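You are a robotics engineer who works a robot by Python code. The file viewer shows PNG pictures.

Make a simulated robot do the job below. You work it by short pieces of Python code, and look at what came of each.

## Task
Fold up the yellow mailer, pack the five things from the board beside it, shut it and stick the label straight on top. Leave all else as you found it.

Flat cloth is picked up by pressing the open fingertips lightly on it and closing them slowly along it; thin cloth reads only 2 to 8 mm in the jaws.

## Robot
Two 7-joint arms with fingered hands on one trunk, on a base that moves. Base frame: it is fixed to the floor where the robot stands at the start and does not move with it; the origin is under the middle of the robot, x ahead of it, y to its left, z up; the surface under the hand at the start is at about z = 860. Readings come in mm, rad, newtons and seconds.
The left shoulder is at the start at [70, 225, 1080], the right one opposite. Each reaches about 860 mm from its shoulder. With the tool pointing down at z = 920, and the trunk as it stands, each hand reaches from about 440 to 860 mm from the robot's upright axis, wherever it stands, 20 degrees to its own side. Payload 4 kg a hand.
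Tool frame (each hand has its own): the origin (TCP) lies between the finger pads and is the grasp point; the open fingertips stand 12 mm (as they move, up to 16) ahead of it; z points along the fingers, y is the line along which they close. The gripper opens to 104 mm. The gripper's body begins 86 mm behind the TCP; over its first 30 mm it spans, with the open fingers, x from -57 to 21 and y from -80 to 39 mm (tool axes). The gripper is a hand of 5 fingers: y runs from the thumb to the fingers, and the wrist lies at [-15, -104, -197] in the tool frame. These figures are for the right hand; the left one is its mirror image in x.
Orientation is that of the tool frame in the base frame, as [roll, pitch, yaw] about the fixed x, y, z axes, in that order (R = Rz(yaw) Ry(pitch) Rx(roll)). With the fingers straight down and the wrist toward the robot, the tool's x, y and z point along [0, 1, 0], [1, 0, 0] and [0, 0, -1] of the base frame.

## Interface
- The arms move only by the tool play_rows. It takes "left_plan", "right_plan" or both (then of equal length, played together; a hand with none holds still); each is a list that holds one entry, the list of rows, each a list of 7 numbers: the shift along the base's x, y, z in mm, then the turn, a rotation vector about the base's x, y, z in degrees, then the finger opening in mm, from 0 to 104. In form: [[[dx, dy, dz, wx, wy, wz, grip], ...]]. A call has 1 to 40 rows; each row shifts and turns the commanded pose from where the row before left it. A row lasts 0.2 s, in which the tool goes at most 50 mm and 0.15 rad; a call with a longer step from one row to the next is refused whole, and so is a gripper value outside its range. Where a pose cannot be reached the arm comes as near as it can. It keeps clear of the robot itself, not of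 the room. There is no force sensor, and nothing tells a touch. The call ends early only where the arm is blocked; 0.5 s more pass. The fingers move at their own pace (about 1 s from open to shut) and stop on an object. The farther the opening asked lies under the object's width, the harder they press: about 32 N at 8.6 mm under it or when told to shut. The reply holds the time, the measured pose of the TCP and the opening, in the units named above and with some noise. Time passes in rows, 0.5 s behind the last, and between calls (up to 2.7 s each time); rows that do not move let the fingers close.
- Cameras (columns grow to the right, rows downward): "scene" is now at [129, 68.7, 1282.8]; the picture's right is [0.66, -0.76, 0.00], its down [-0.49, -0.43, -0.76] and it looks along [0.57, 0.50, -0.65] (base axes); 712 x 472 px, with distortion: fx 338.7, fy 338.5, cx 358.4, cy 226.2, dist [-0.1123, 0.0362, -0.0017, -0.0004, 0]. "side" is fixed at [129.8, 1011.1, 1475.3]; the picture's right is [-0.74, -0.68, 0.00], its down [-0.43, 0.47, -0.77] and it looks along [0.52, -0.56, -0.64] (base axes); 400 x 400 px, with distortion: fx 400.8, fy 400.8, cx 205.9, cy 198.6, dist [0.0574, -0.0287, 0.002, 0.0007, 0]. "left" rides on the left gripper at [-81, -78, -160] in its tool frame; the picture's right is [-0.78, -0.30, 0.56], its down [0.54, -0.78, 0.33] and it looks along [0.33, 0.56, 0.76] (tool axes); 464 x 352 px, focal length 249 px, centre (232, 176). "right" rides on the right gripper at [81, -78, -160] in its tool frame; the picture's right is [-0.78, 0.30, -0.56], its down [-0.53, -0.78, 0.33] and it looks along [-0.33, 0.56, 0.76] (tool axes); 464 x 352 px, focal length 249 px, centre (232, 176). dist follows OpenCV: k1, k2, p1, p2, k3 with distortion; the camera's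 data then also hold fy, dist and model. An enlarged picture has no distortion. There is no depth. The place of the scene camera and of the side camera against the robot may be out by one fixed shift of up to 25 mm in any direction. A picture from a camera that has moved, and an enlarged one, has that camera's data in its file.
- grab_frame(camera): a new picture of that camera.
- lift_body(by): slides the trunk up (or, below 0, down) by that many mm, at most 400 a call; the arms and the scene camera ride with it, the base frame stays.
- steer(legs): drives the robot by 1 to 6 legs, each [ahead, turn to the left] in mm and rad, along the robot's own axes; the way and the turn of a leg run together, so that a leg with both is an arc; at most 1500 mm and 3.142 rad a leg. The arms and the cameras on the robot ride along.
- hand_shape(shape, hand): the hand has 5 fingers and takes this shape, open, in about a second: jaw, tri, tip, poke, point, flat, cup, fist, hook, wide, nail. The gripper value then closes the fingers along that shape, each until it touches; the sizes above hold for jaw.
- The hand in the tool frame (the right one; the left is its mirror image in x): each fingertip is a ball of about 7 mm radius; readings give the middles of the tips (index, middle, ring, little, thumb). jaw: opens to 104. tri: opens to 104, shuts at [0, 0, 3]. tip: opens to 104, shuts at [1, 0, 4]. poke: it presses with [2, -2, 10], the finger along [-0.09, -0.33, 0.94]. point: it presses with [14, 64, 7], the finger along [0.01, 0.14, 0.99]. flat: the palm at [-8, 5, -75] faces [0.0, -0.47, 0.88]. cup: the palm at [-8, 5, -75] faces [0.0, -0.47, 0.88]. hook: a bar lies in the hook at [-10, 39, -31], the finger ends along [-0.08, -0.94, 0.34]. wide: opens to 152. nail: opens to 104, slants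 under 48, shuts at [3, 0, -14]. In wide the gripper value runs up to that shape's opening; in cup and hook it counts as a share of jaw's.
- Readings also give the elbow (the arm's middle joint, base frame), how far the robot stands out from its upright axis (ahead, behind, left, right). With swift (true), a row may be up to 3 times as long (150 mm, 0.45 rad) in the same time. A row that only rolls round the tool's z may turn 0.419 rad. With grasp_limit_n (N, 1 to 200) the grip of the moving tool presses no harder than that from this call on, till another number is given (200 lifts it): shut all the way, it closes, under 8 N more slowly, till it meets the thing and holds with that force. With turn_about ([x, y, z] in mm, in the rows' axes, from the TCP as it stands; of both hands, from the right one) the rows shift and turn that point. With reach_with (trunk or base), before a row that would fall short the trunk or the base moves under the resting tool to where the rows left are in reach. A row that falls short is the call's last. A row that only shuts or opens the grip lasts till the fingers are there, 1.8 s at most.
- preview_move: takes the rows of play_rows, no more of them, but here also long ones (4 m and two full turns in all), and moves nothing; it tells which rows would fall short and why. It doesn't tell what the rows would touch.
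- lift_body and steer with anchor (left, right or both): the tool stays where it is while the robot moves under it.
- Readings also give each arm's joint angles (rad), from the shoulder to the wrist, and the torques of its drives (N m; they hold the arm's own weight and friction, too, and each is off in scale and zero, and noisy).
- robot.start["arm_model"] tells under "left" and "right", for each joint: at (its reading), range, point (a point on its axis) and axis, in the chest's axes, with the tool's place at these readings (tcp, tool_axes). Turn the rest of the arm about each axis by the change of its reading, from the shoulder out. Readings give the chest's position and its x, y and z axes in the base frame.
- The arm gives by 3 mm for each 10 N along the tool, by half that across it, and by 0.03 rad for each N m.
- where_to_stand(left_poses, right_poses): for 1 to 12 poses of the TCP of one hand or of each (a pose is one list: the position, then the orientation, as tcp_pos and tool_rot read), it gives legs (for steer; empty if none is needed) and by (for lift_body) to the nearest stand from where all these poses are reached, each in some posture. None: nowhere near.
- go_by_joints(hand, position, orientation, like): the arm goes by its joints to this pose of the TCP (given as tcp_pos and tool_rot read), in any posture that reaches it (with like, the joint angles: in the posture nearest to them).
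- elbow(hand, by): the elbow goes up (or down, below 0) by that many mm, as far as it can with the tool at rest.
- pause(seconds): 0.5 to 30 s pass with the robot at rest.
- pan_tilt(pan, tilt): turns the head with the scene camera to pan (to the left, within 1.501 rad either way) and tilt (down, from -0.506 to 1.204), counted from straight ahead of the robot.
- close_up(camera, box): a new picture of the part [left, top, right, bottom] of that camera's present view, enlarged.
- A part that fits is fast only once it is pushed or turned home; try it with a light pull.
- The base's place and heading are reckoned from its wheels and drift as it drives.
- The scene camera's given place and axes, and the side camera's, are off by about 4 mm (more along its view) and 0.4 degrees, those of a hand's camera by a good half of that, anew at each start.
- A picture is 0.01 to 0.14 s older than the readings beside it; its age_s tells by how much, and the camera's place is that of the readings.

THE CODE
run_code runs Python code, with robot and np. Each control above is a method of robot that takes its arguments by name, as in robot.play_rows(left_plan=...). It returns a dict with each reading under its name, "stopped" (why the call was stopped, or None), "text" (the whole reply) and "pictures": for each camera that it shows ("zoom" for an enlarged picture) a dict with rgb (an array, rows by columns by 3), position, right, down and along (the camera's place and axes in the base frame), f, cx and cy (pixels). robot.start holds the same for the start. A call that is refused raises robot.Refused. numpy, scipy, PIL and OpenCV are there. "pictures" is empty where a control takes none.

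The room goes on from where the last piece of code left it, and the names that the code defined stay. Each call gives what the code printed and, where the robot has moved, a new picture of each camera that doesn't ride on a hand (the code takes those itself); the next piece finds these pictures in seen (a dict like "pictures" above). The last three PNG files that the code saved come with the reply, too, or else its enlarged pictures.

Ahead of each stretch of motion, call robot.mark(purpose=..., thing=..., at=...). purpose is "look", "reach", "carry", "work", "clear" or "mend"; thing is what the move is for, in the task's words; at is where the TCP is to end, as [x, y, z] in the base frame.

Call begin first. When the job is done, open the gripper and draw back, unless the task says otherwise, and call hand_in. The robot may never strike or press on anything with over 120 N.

Request:
begin()

```text
The code runs in /workdir/runs/start0.
t: 0.0
left_tcp_pos: [364.3, 490.6, 1059.7]
left_tool_rot: [-3.141, 0.002, 1.57]
left_grip_width: 103.8
left_shape: jaw
left_fingertips: [[-5.7, 57.9, 2.9], [10.3, 58.7, 3.7], [28.2, 59.6, 0.0], [42.7, 56.5, -19.2], [-0.3, -59.1, 2.2]]
left_joint angles: [-0.019, 1.3, 0.932, 1.991, 1.473, -1.881, 0.208]
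left_joint torques: [4.97, 14.93, 7.17, 0.02, 0.03, 0.79, 0.02]
left_elbow: [78.4, 544.0, 1004.0]
right_tcp_pos: [501.2, 89.9, 1083.1]
right_tool_rot: [3.141, -0.001, 1.571]
right_grip_width: 103.5
right_shape: jaw
right_fingertips: [[5.8, 58.3, 3.4], [-11.6, 58.7, 4.3], [-29.0, 59.3, -0.4], [-43.2, 57.1, -18.7], [-0.1, -59.3, 1.7]]
right_joint angles: [1.983, 0.07, -1.412, 1.548, -1.808, 1.703, -1.698]
right_joint torques: [16.95, 2.48, 5.56, -1.91, -0.84, -0.18, -0.01]
right_elbow: [372.4, -228.6, 1215.9]
trunk travel left (down, up): [-575.0, 365.0]
robot x, y, heading: [2.6, -1.7, 0.0]
stands out: [577.0, 270.0, 611.0, 308.0]
chest position: [-0.8, 0.1, 1080.5]
chest axes: [[1.0, 0.0, -0.0001], [0.0, 1.0, -0.0002], [0.0001, 0.0002, 1.0]]
head pan, tilt: [0.714, 0.712]
at 0 s; pictures: scene, side
```

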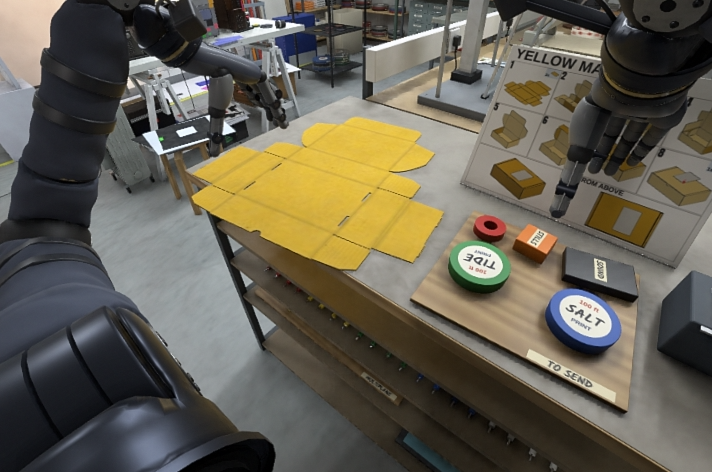

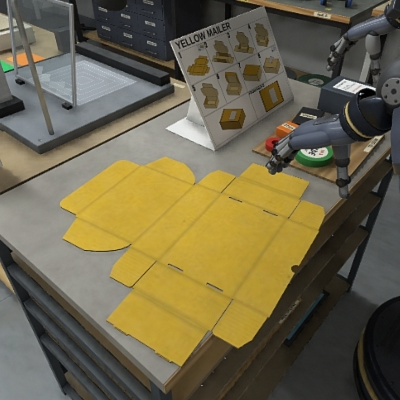

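```python
import json
from PIL import Image
print(robot.start.keys())
print(robot.start['arm_model'])
def save(p,name,scale=1):
    im=Image.fromarray(np.array(p['rgb']).astype(np.uint8))
    if scale!=1: im=im.resize((int(im.width*scale),int(im.height*scale)),Image.LANCZOS)
    im.save(name)
for k,p in robot.start['pictures'].items():
    print(k,{a:b for a,b in p.items() if a!='rgb'})
r=robot.close_up(camera='side',box=[160,0,310,150]); print(r['text']); save(r['pictures']['zoom'],'z1.png')
r=robot.close_up(camera='scene',box=[450,30,712,270]); save(r['pictures']['zoom'],'z2.png')
r=robot.close_up(camera='scene',box=[180,100,460,290]); save(r['pictures']['zoom'],'z3.png')
print({a:b for a,b in r['pictures']['zoom'].items() if a!='rgb'}, np.array(r['pictures']['zoom']['rgb']).shape)
```

```text
dict_keys(['stopped', 'text', 't', 'left_tcp_pos', 'left_tool_rot', 'left_grip_width', 'left_shape', 'left_fingertips', 'left_joint angles', 'left_joint torques', 'left_elbow', 'right_tcp_pos', 'right_tool_rot', 'right_grip_width', 'right_shape', 'right_fingertips', 'right_joint angles', 'right_joint torques', 'right_elbow', 'trunk travel left (down, up)', 'robot x, y, heading', 'stands out', 'chest position', 'chest axes', 'head pan, tilt', 'pictures', 'arm_model'])
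{'left': {'at': [-0.01972, 1.29975, 0.93148, 1.99125, 1.47253, -1.88059, 0.20857], 'range': [[-1.15192, 2.96706], [-0.40143, 2.56563], [-2.56563, 2.56563], [0.03491, 2.51327], [-2.86234, 2.86234], [-2.00713, 2.00713], [-3.00197, 3.00197]], 'point': [[69.8, 154.7, 0.1], [69.8, 224.7, 0.1], [69.3, 320.1, -26.4], [80.3, 547.0, -72.9], [140.8, 546.8, 8.2], [259.0, 505.2, 177.8], [292.1, 505.2, 133.8]], 'axis': [[0.0, -1.0, -0.0002], [0.9998, 0.0, -0.0195], [0.0052, -0.9635, 0.2675], [0.7912, -0.1596, -0.5904], [-0.5605, 0.1972, -0.8044], [-0.1661, -0.9783, -0.1241], [-0.6019, 0.0008, 0.7986]], 'slides': [False, False, False, False, False, False, False], 'tcp': [363.4, 490.0, -19.5], 'tool_axes': [[0.0008, 1.0, -0.0005], [1.0, -0.0008, 0.0001], [0.0001, -0.0005, -1.0]]}, 'right': {'at': [1.98322, 0.06999, -1.41197, 1.54723, -1.80868, 1.70396, -1.69855], 'range': [[-1.15192, 2.96706], [-0.40143, 2.56563], [-2.56563, 2.56563], [0.03491, 2.51327], [-2.86234, 2.86234], [-2.00713, 2.00713], [-3.00197, 3.00197]], 'point': [[69.8, -155.3, 0.0], [69.8, -225.3, 0.0], [160.3, -232.2, 39.6], [371.4, -228.7, 135.5], [391.8, -133.0, 161.5], [396.3, 74.2, 199.9], [429.4, 74.2, 156.0]], 'axis': [[0.0, -1.0, -0.0002], [0.401, 0.0002, -0.9161], [0.9138, -0.0701, 0.4], [-0.4061, -0.1581, 0.9001], [0.0214, 0.983, 0.1823], [-0.7922, 0.1279, -0.5968], [0.6017, -0.0001, -0.7987]], 'slides': [False, False, False, False, False, False, False], 'tcp': [500.7, 89.2, 2.6], 'tool_axes': [[0.0004, 1.0, 0.0002], [1.0, -0.0004, -0.0001], [-0.0001, 0.0002, -1.0]]}}
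scene {'position': array([ 129. ,   68.7, 1282.8]), 'right': array([ 6.552e-01, -7.555e-01,  1.000e-04]), 'down': array([-0.494 , -0.4285, -0.7565]), 'along': array([ 0.5716,  0.4956, -0.6539]), 'f': 338.7, 'cx': 358.4, 'cy': 226.2, 'fy': 338.5, 'dist': array([-0.1123,  0.0362, -0.0017, -0.0004,  0.    ]), 'model': 'radial', 'age_s': 0.046}
right {'position': array([ 423. ,  170. , 1242.4]), 'right': array([ 0.2959, -0.7763,  0.5567]), 'down': array([-0.7769, -0.5346, -0.3328]), 'along': array([ 0.5559, -0.3339, -0.7612]), 'f': 248.7, 'cx': 232.0, 'cy': 176.0, 'age_s': 0.036}
left {'position': array([ 286.2,  409.8, 1220.4]), 'right': array([-0.297 , -0.7763, -0.556 ]), 'down': array([-0.7771,  0.5349, -0.3318]), 'along': array([ 0.5549,  0.3334, -0.7622]), 'f': 248.7, 'cx': 232.0, 'cy': 176.0, 'age_s': 0.022}
side {'position': array([ 129.8, 1011.1, 1475.3]), 'right': array([-0.7353, -0.6778,  0.    ]), 'down': array([-0.4344,  0.4713, -0.7676]), 'along': array([ 0.5202, -0.5644, -0.641 ]), 'f': 400.8, 'cx': 205.9, 'cy': 198.6, 'fy': 400.8, 'dist': array([ 0.0574, -0.0287,  0.002 ,  0.0007,  0.    ]), 'model': 'radial', 'age_s': 0.03}
2.68 times; it has an f, cx and cy of its own
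{'position': array([ 129. ,   68.7, 1282.8]), 'right': array([ 6.552e-01, -7.555e-01,  1.000e-04]), 'down': array([-0.494 , -0.4285, -0.7565]), 'along': array([ 0.5716,  0.4956, -0.6539]), 'f': 813.0, 'cx': 454.3, 'cy': 315.5, 'age_s': 0.046} (475, 712, 3)
at 0 s; pictures: z1.png, z2.png, z3.png
```

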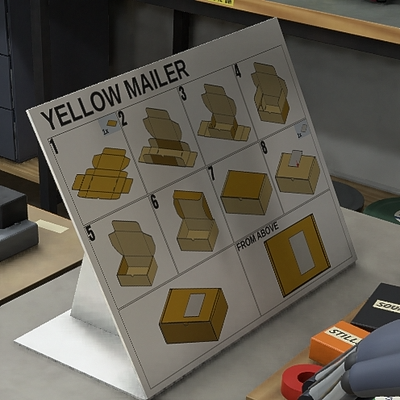

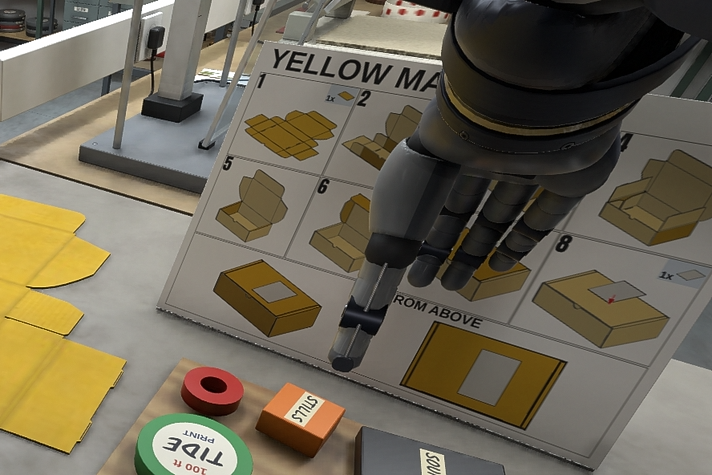

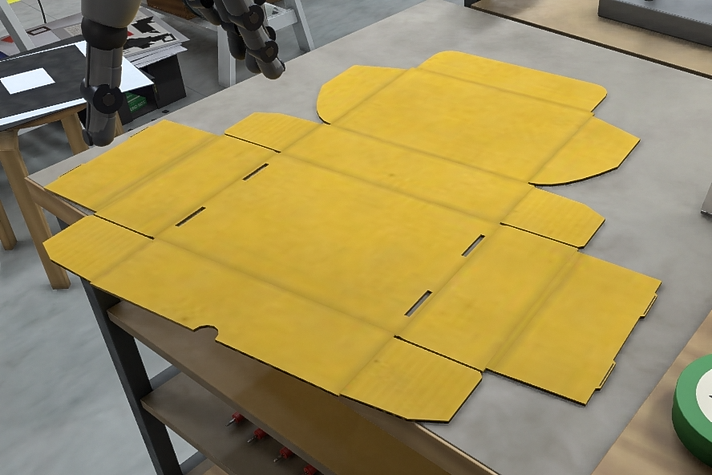

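```python
L=robot.grab_frame(camera='left')['pictures']['left']; R=robot.grab_frame(camera='right')['pictures']['right']
save(L,'l.png',2); save(R,'r.png',2)
r=robot.close_up(camera='side',box=[180,15,290,110]); save(r['pictures']['zoom'],'z1.png',2)
```

```text
at 0 s; pictures: l.png, r.png, z1.png
```

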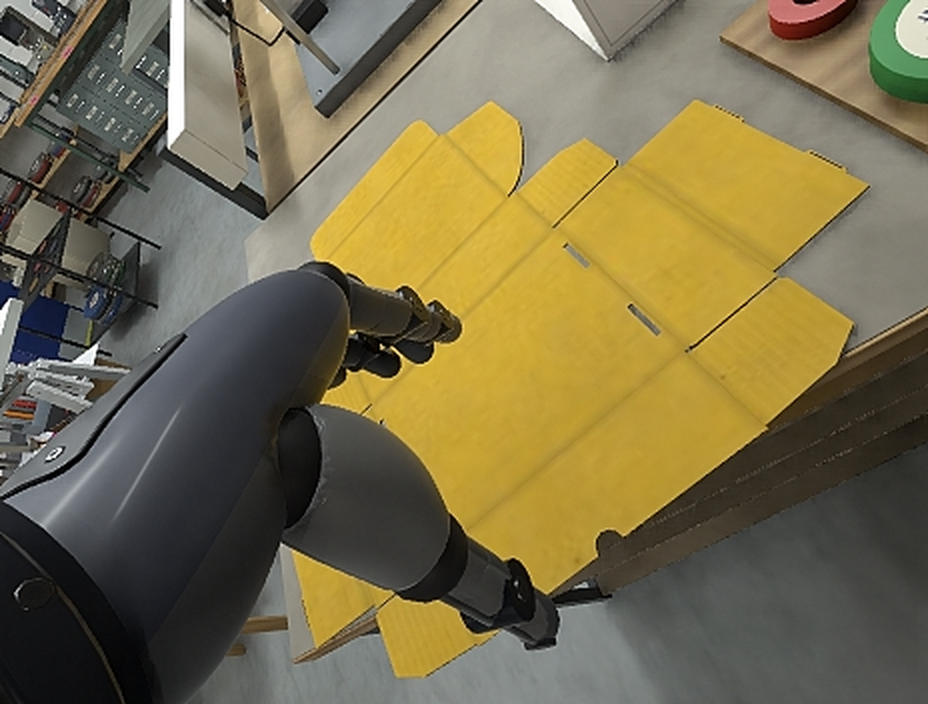

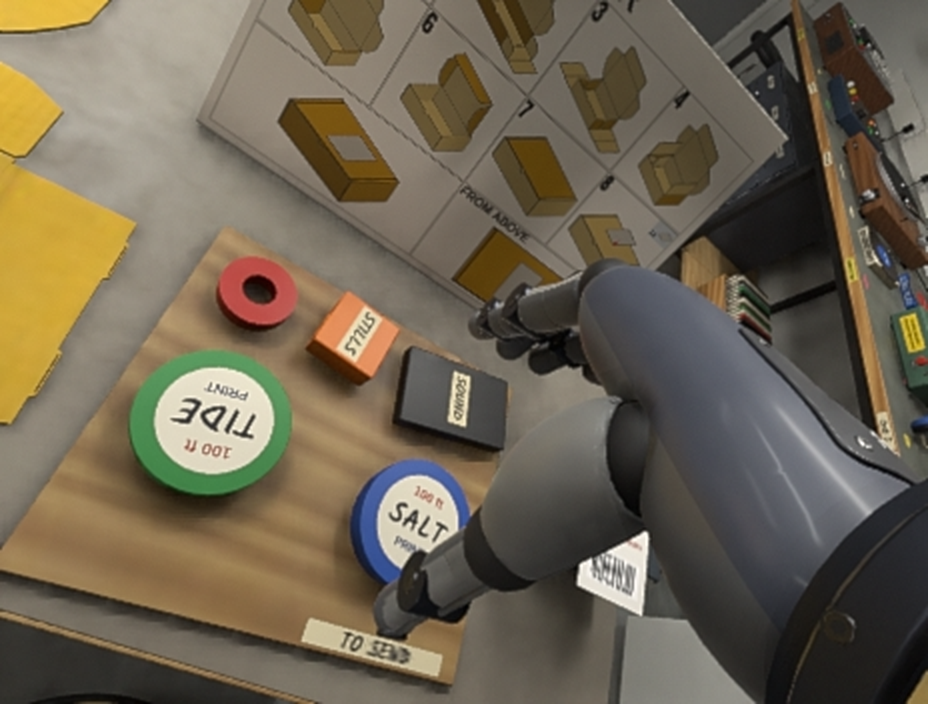

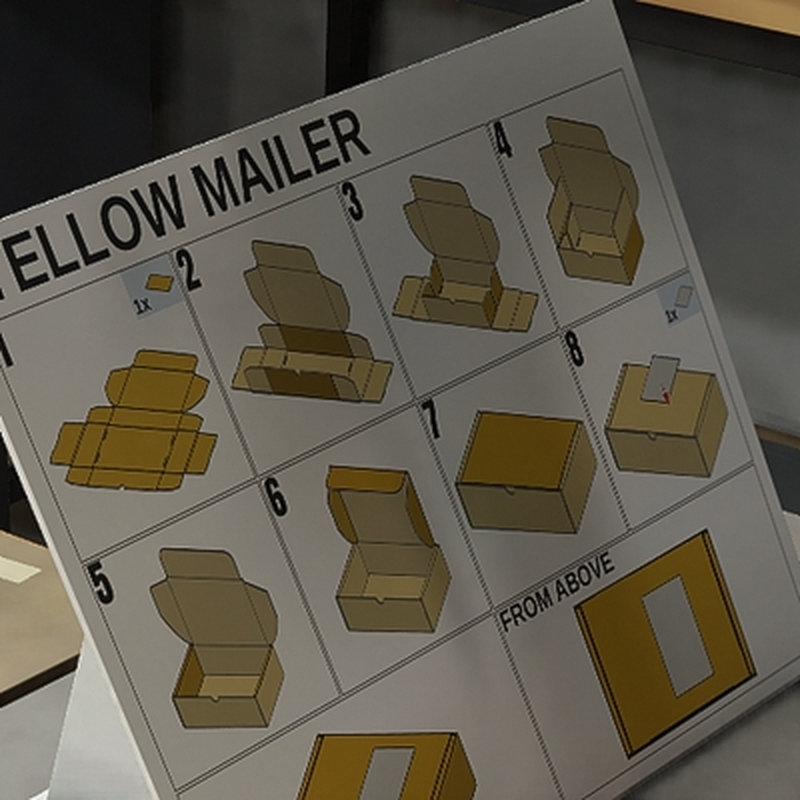

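```python
import cv2
from PIL import ImageDraw
from scipy.spatial.transform import Rotation as Rot
def proj(p,X):
    X=np.atleast_2d(np.array(X,float))-np.array(p['position'])
    x=X@np.array(p['right']); y=X@np.array(p['down']); z=X@np.array(p['along'])
    z=np.where(z<1,1,z)
    a=x/z;b=y/z
    if 'dist' in p and p['dist'] is not None:
        k1,k2,p1,p2,k3=p['dist']; r2=a*a+b*b; r2c=np.minimum(r2,3)
        rad=1+k1*r2c+k2*r2c**2+k3*r2c**3
        a,b=a*rad+2*p1*a*b+p2*(r2+2*a*a), b*rad+p1*(r2+2*b*b)+2*p2*a*b
    return np.stack([p['f']*a+p['cx'],p.get('fy',p['f'])*b+p['cy']],-1)
def ray(p,uv):
    u,v=uv
    a=(u-p['cx'])/p['f'];b=(v-p['cy'])/p.get('fy',p['f'])
    if 'dist' in p and p['dist'] is not None:
        q=cv2.undistortPointsIter(np.array([[[a,b]]],float),np.eye(3),np.array(p['dist'],float),None,None,(3,50,1e-9)); a,b=q[0,0]
    d=a*np.array(p['right'])+b*np.array(p['down'])+np.array(p['along'])
    return d/np.linalg.norm(d)
def onz(p,uv,z):
    d=ray(p,uv);o=np.array(p['position']); return o+d*(z-o[2])/d[2]
def tri(obs):
    A=np.zeros((3,3));b=np.zeros(3)
    for p,uv in obs:
        d=ray(p,uv);M=np.eye(3)-np.outer(d,d);A+=M;b+=M@np.array(p['position'])
    X=np.linalg.solve(A,b)
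    return X,[float(np.linalg.norm(np.cross(X-np.array(p['position']),ray(p,uv)))) for p,uv in obs]
def ortho(p,z,xr,yr,s=2,grid=50,name=None):
    xs=np.arange(xr[1],xr[0],-1/s); ys=np.arange(yr[1],yr[0],-1/s)
    Y,X=np.meshgrid(ys,xs)
    uv=proj(p,np.stack([X.ravel(),Y.ravel(),np.full(X.size,z)],-1)).reshape(X.shape+(2,)).astype(np.float32)
    im=cv2.remap(np.array(p['rgb']).astype(np.uint8),uv[...,0]-0.0,uv[...,1]-0.0,cv2.INTER_CUBIC)
    I=Image.fromarray(im);d=ImageDraw.Draw(I,'RGBA')
    if grid:
        for x in range(int(np.ceil(xr[0]/grid)*grid),xr[1],grid):
            d.line([(0,(xr[1]-x)*s),(I.width,(xr[1]-x)*s)],fill=(0,0,255,70)); d.text((2,(xr[1]-x)*s),str(x),fill=(255,0,0,255))
        for y in range(int(np.ceil(yr[0]/grid)*grid),yr[1],grid):
            d.line([((yr[1]-y)*s,0),((yr[1]-y)*s,I.height)],fill=(0,0,255,70)); d.text(((yr[1]-y)*s+2,2),str(y),fill=(255,0,0,255))
    if name: I.save(name)
    return I
S0=robot.grab_frame(camera='scene')['pictures']['scene']; D0=robot.grab_frame(camera='side')['pictures']['side']
L0,R0=L,R
ortho(S0,862,(250,850),(150,850),1.6,name='o1.png');ortho(D0,862,(250,850),(150,850),1.6,name='o2.png');ortho(L0,862,(250,850),(150,850),1.6,name='o3.png')
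```

```text
at 0 s; pictures: o1.png, o2.png, o3.png
```

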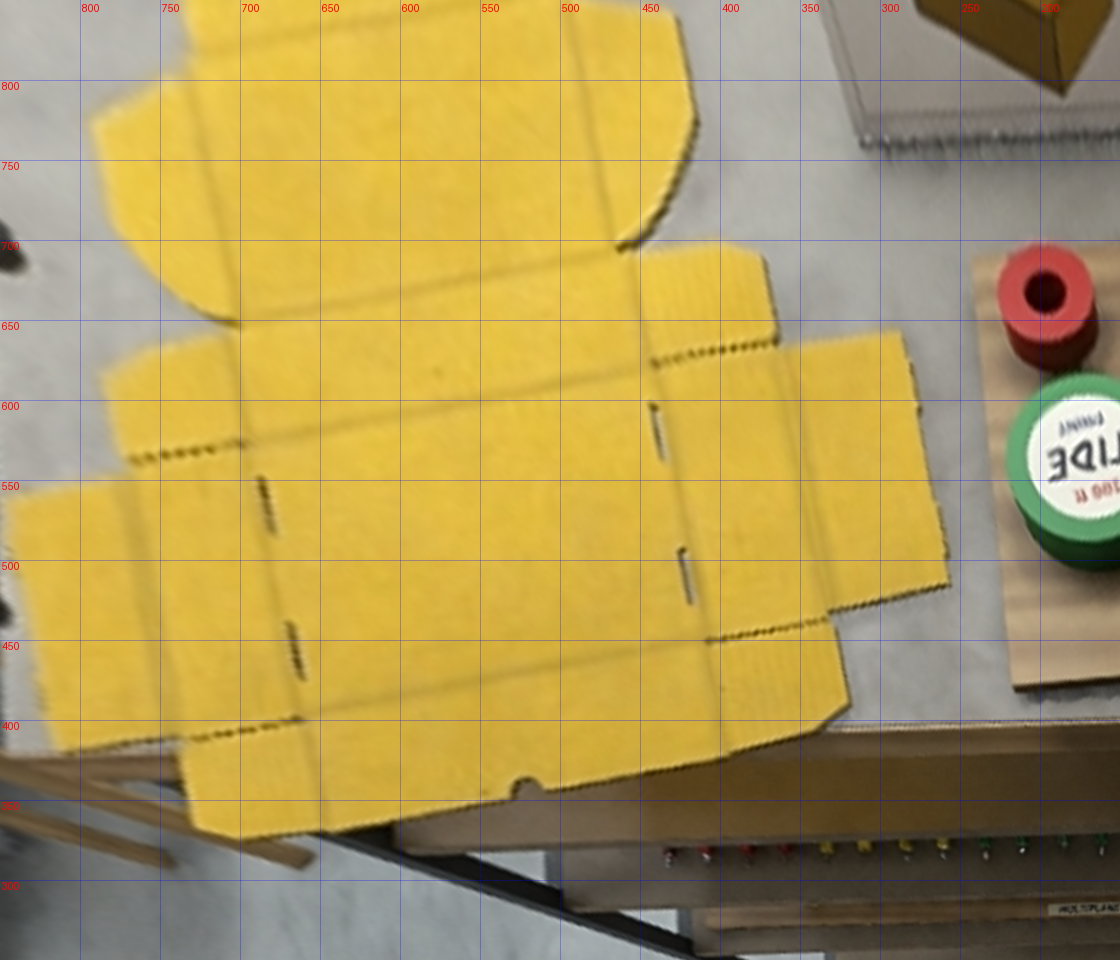

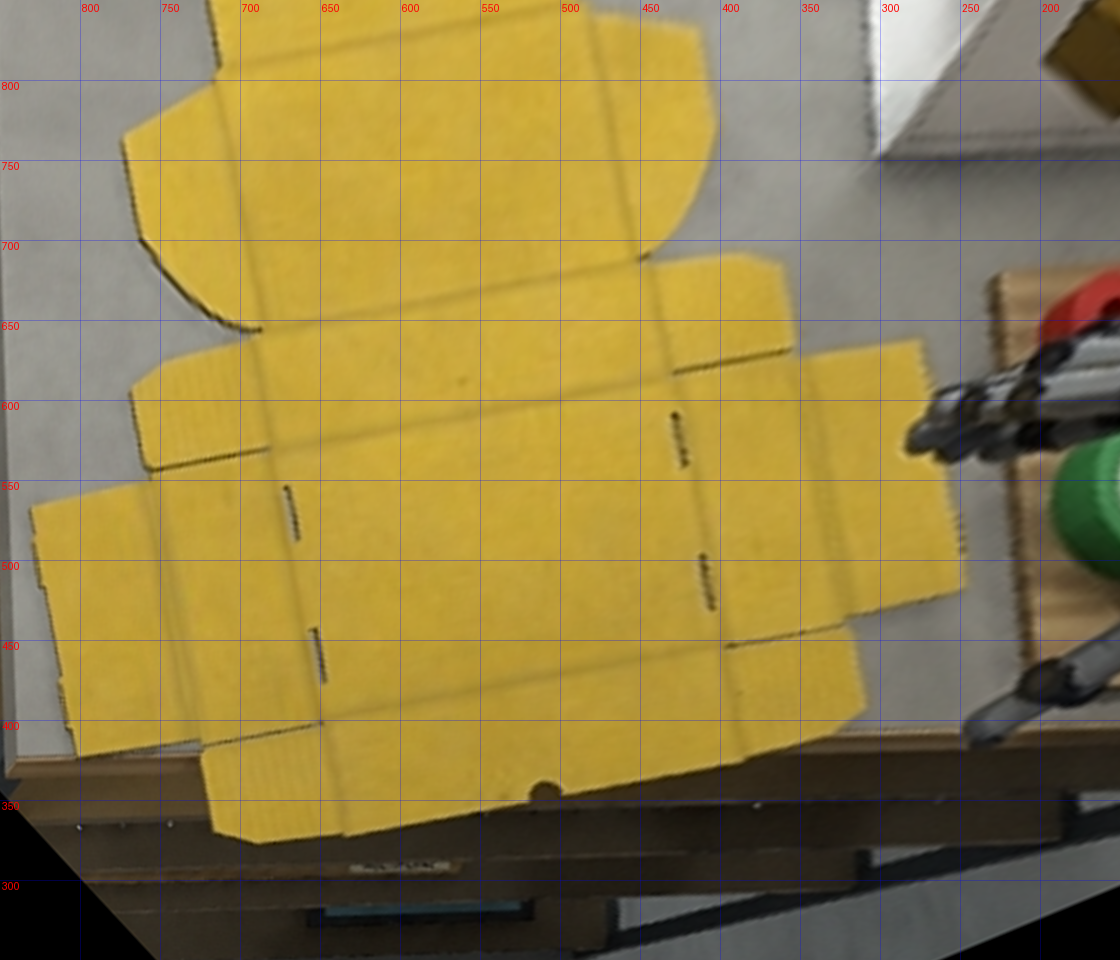

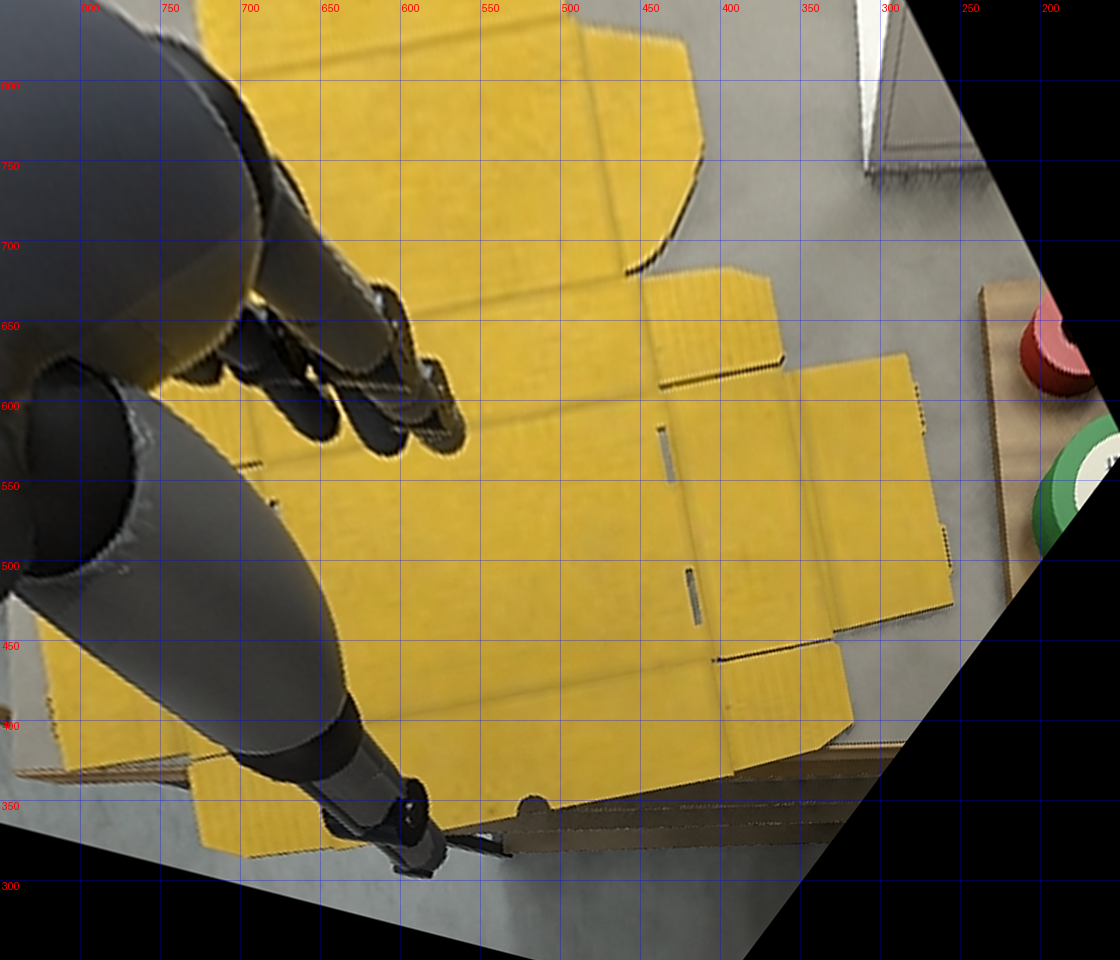

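```python
ortho(S0,862,(300,850),(-350,350),1.5,name='o1.png');ortho(R0,862,(300,850),(-350,350),1.5,name='o2.png')
r=robot.close_up(camera='side',box=[250,60,400,210]); save(r['pictures']['zoom'],'z1.png',2)
```

```text
at 0 s; pictures: o1.png, o2.png, z1.png
```

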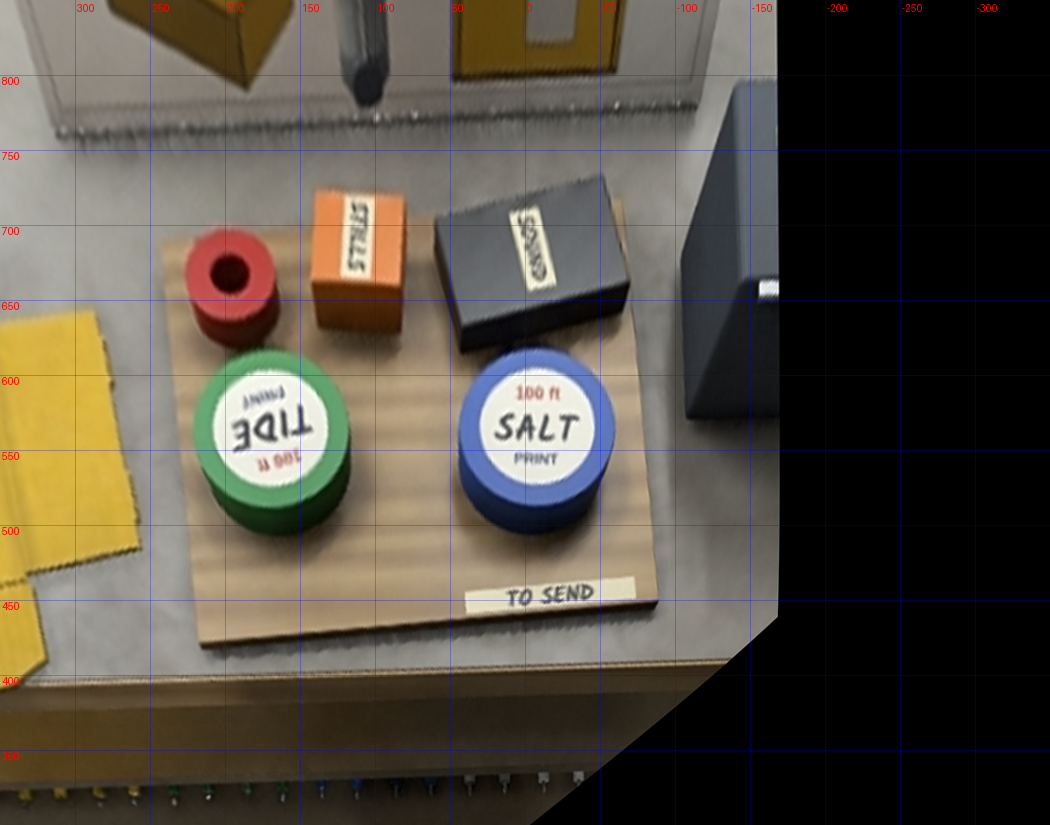

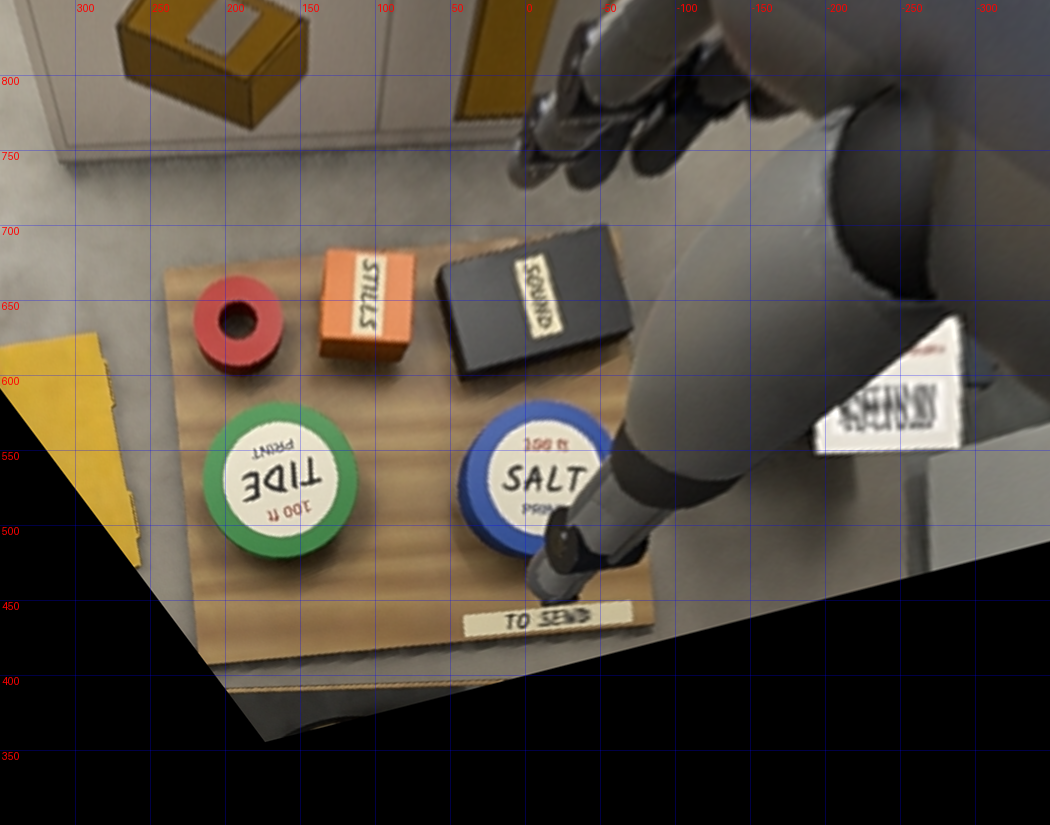

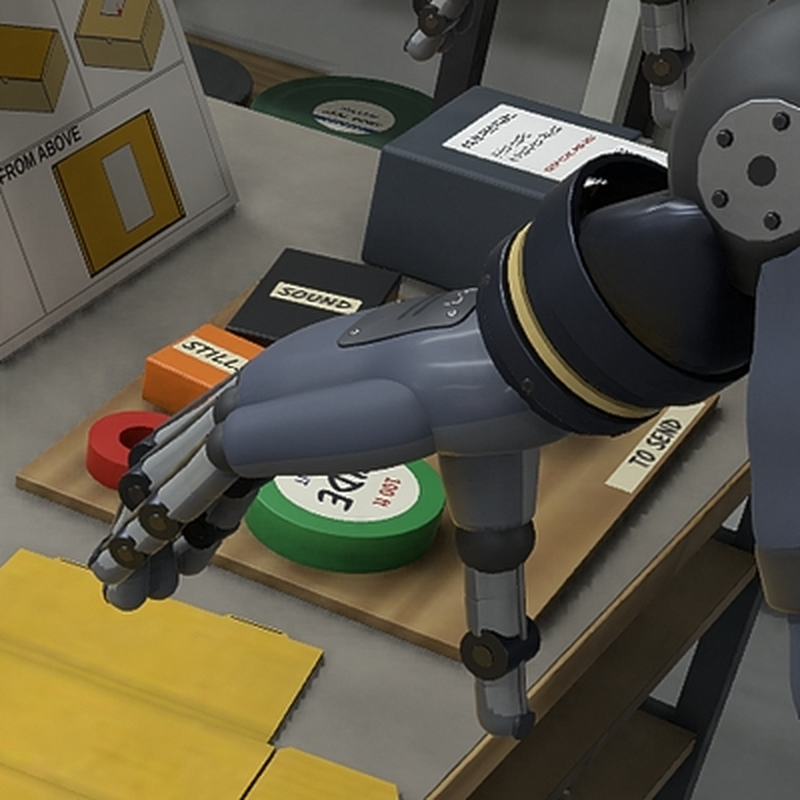

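```python
r=robot.close_up(camera='side',box=[95,235,255,395]); Z1=r['pictures']['zoom']; save(Z1,'z1.png',2.5)
r=robot.close_up(camera='side',box=[50,145,210,305]); Z2=r['pictures']['zoom']; save(Z2,'z2.png',2.5)
r=robot.close_up(camera='scene',box=[320,165,460,280]); Z3=r['pictures']['zoom']; save(Z3,'z3.png',1.6)
```

```text
at 0 s; pictures: z1.png, z2.png, z3.png
```

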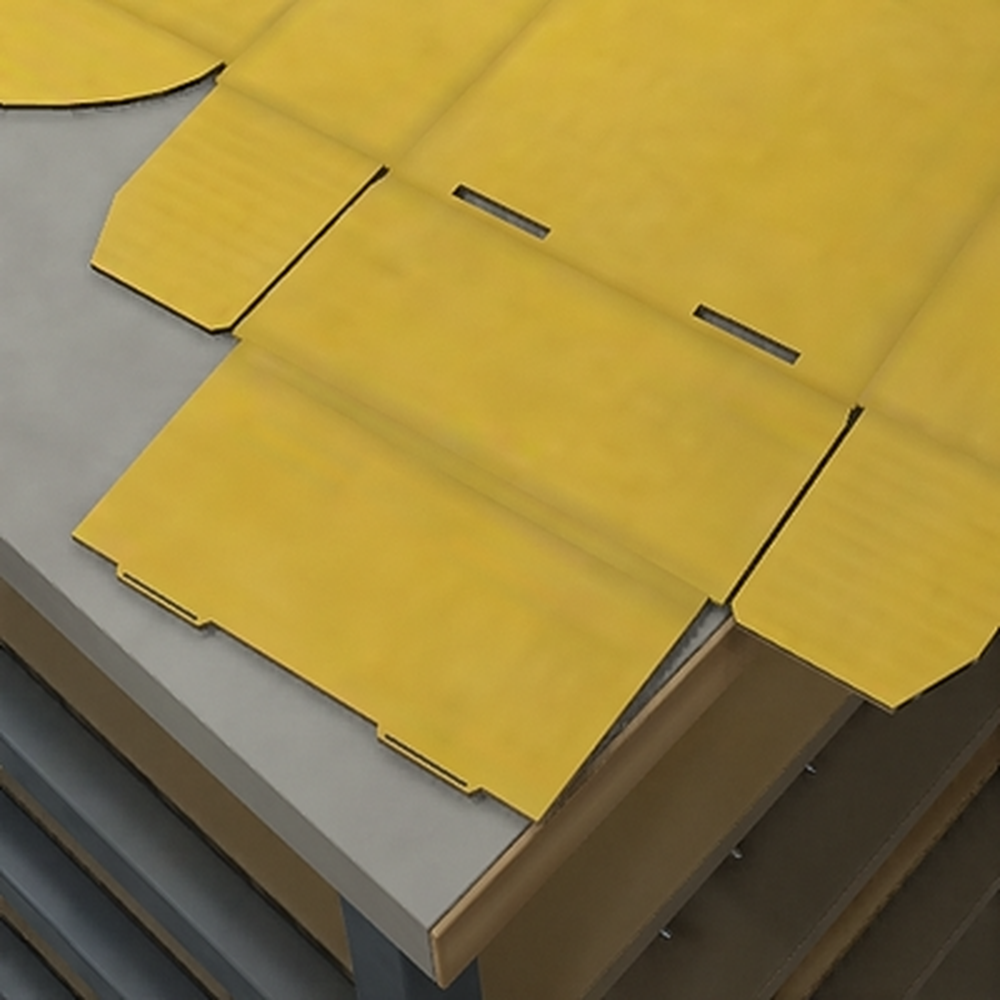

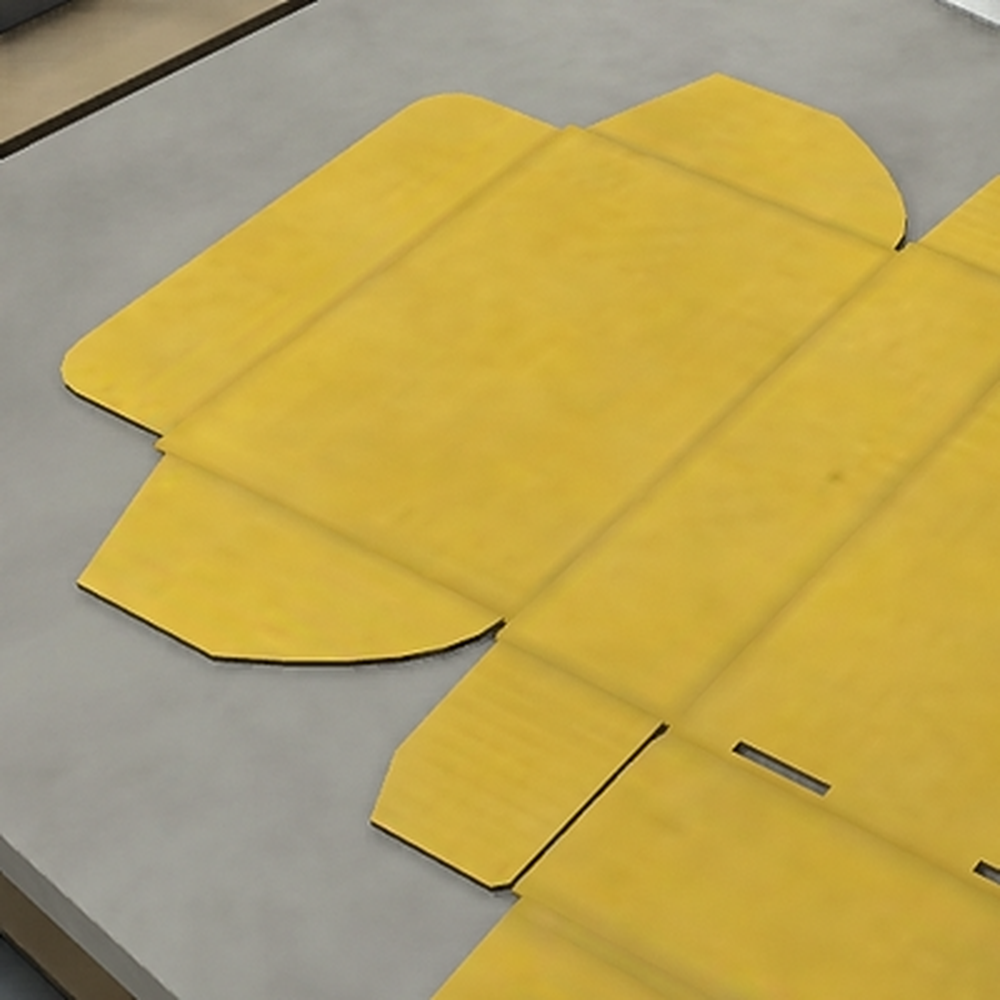

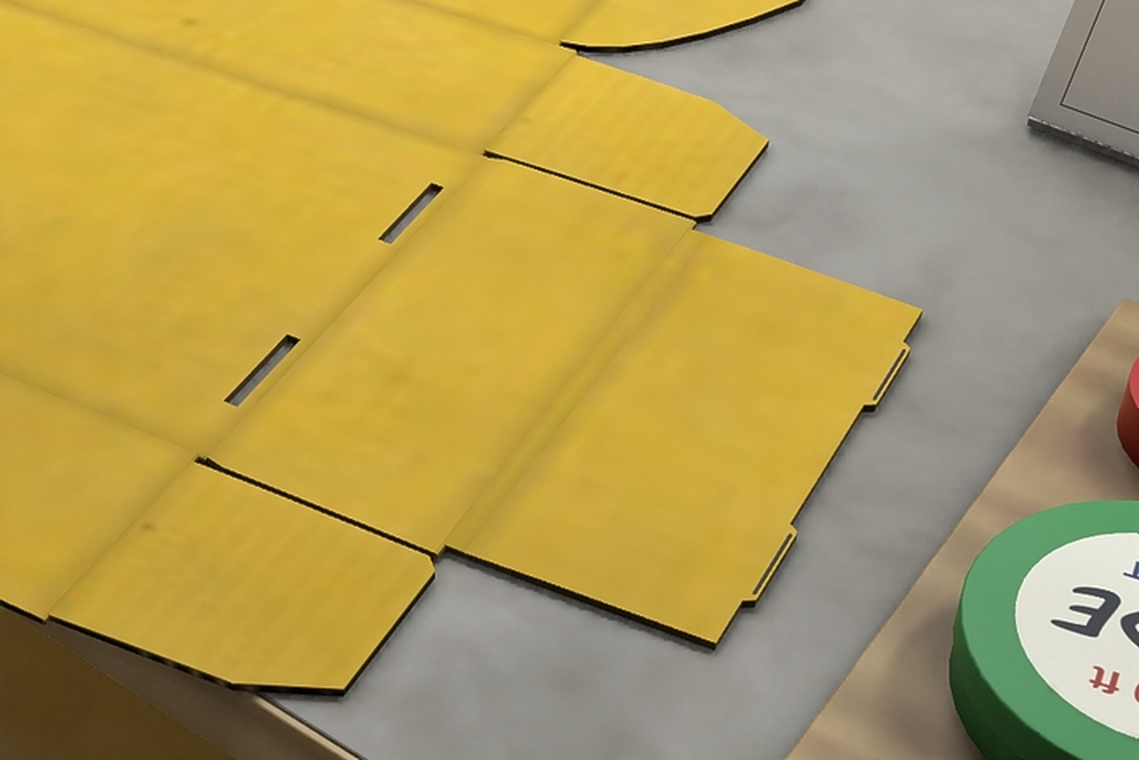

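```python
SIZE={'scene':(712,472),'side':(400,400),'left':(464,352),'right':(464,352)}
def tiles(cam,box,zoom=3):
    W,H=SIZE[cam]; w,h=W/zoom,H/zoom
    nx=max(1,int(np.ceil((box[2]-box[0]-w)/(w*0.8)))+1); ny=max(1,int(np.ceil((box[3]-box[1]-h)/(h*0.8)))+1)
    out=[]
    for l in np.linspace(box[0],max(box[0],box[2]-w),nx):
        for t in np.linspace(box[1],max(box[1],box[3]-h),ny):
            out.append(robot.close_up(camera=cam,box=[int(l),int(t),int(min(W,l+w)),int(min(H,t+h))])['pictures']['zoom'])
    return out
def mosaic(ps,z,xr,yr,s=2,grid=50,name=None,T=None):
    xs=np.arange(xr[1],xr[0],-1/s); ys=np.arange(yr[1],yr[0],-1/s)
    Y,X=np.meshgrid(ys,xs); P=np.stack([X.ravel(),Y.ravel(),np.full(X.size,z)],-1)
    if T is not None: P=T(P)
    acc=np.zeros(X.shape+(3,));best=np.zeros(X.shape)
    for p in ps:
        rgb=np.array(p['rgb']).astype(np.uint8);H,W=rgb.shape[:2]
        uv=(proj(p,P)-0.5).reshape(X.shape+(2,)).astype(np.float32)
        w=np.minimum(np.minimum(uv[...,0],W-1-uv[...,0]),np.minimum(uv[...,1],H-1-uv[...,1]))
        im=cv2.remap(rgb,uv[...,0],uv[...,1],cv2.INTER_CUBIC)
        m=w>best; acc[m]=im[m];best[m]=w[m]
    I=Image.fromarray(acc.astype(np.uint8));d=ImageDraw.Draw(I,'RGBA')
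    if grid:
        for x in range(int(np.ceil(xr[0]/grid)*grid),xr[1],grid):
            d.line([(0,(xr[1]-x)*s),(I.width,(xr[1]-x)*s)],fill=(0,0,255,50)); d.text((2,(xr[1]-x)*s),str(x),fill=(255,0,0,255))
        for y in range(int(np.ceil(yr[0]/grid)*grid),yr[1],grid):
            d.line([((yr[1]-y)*s,0),((yr[1]-y)*s,I.height)],fill=(0,0,255,50)); d.text(((yr[1]-y)*s+2,2),str(y),fill=(255,0,0,255))
    if name: I.save(name)
    return I
TS=tiles('scene',[180,100,712,420],4); TD=tiles('side',[45,110,340,395],4); TL=tiles('left',[110,0,464,352],3); TR=tiles('right',[0,0,340,352],3)
for T_,n in ((TS,'o1'),(TD,'o2'),(TL,'o3')): mosaic(T_,862,(300,940),(190,860),2,name=n+'.png')
```

```text
at 0 s; pictures: o1.png, o2.png, o3.png
```

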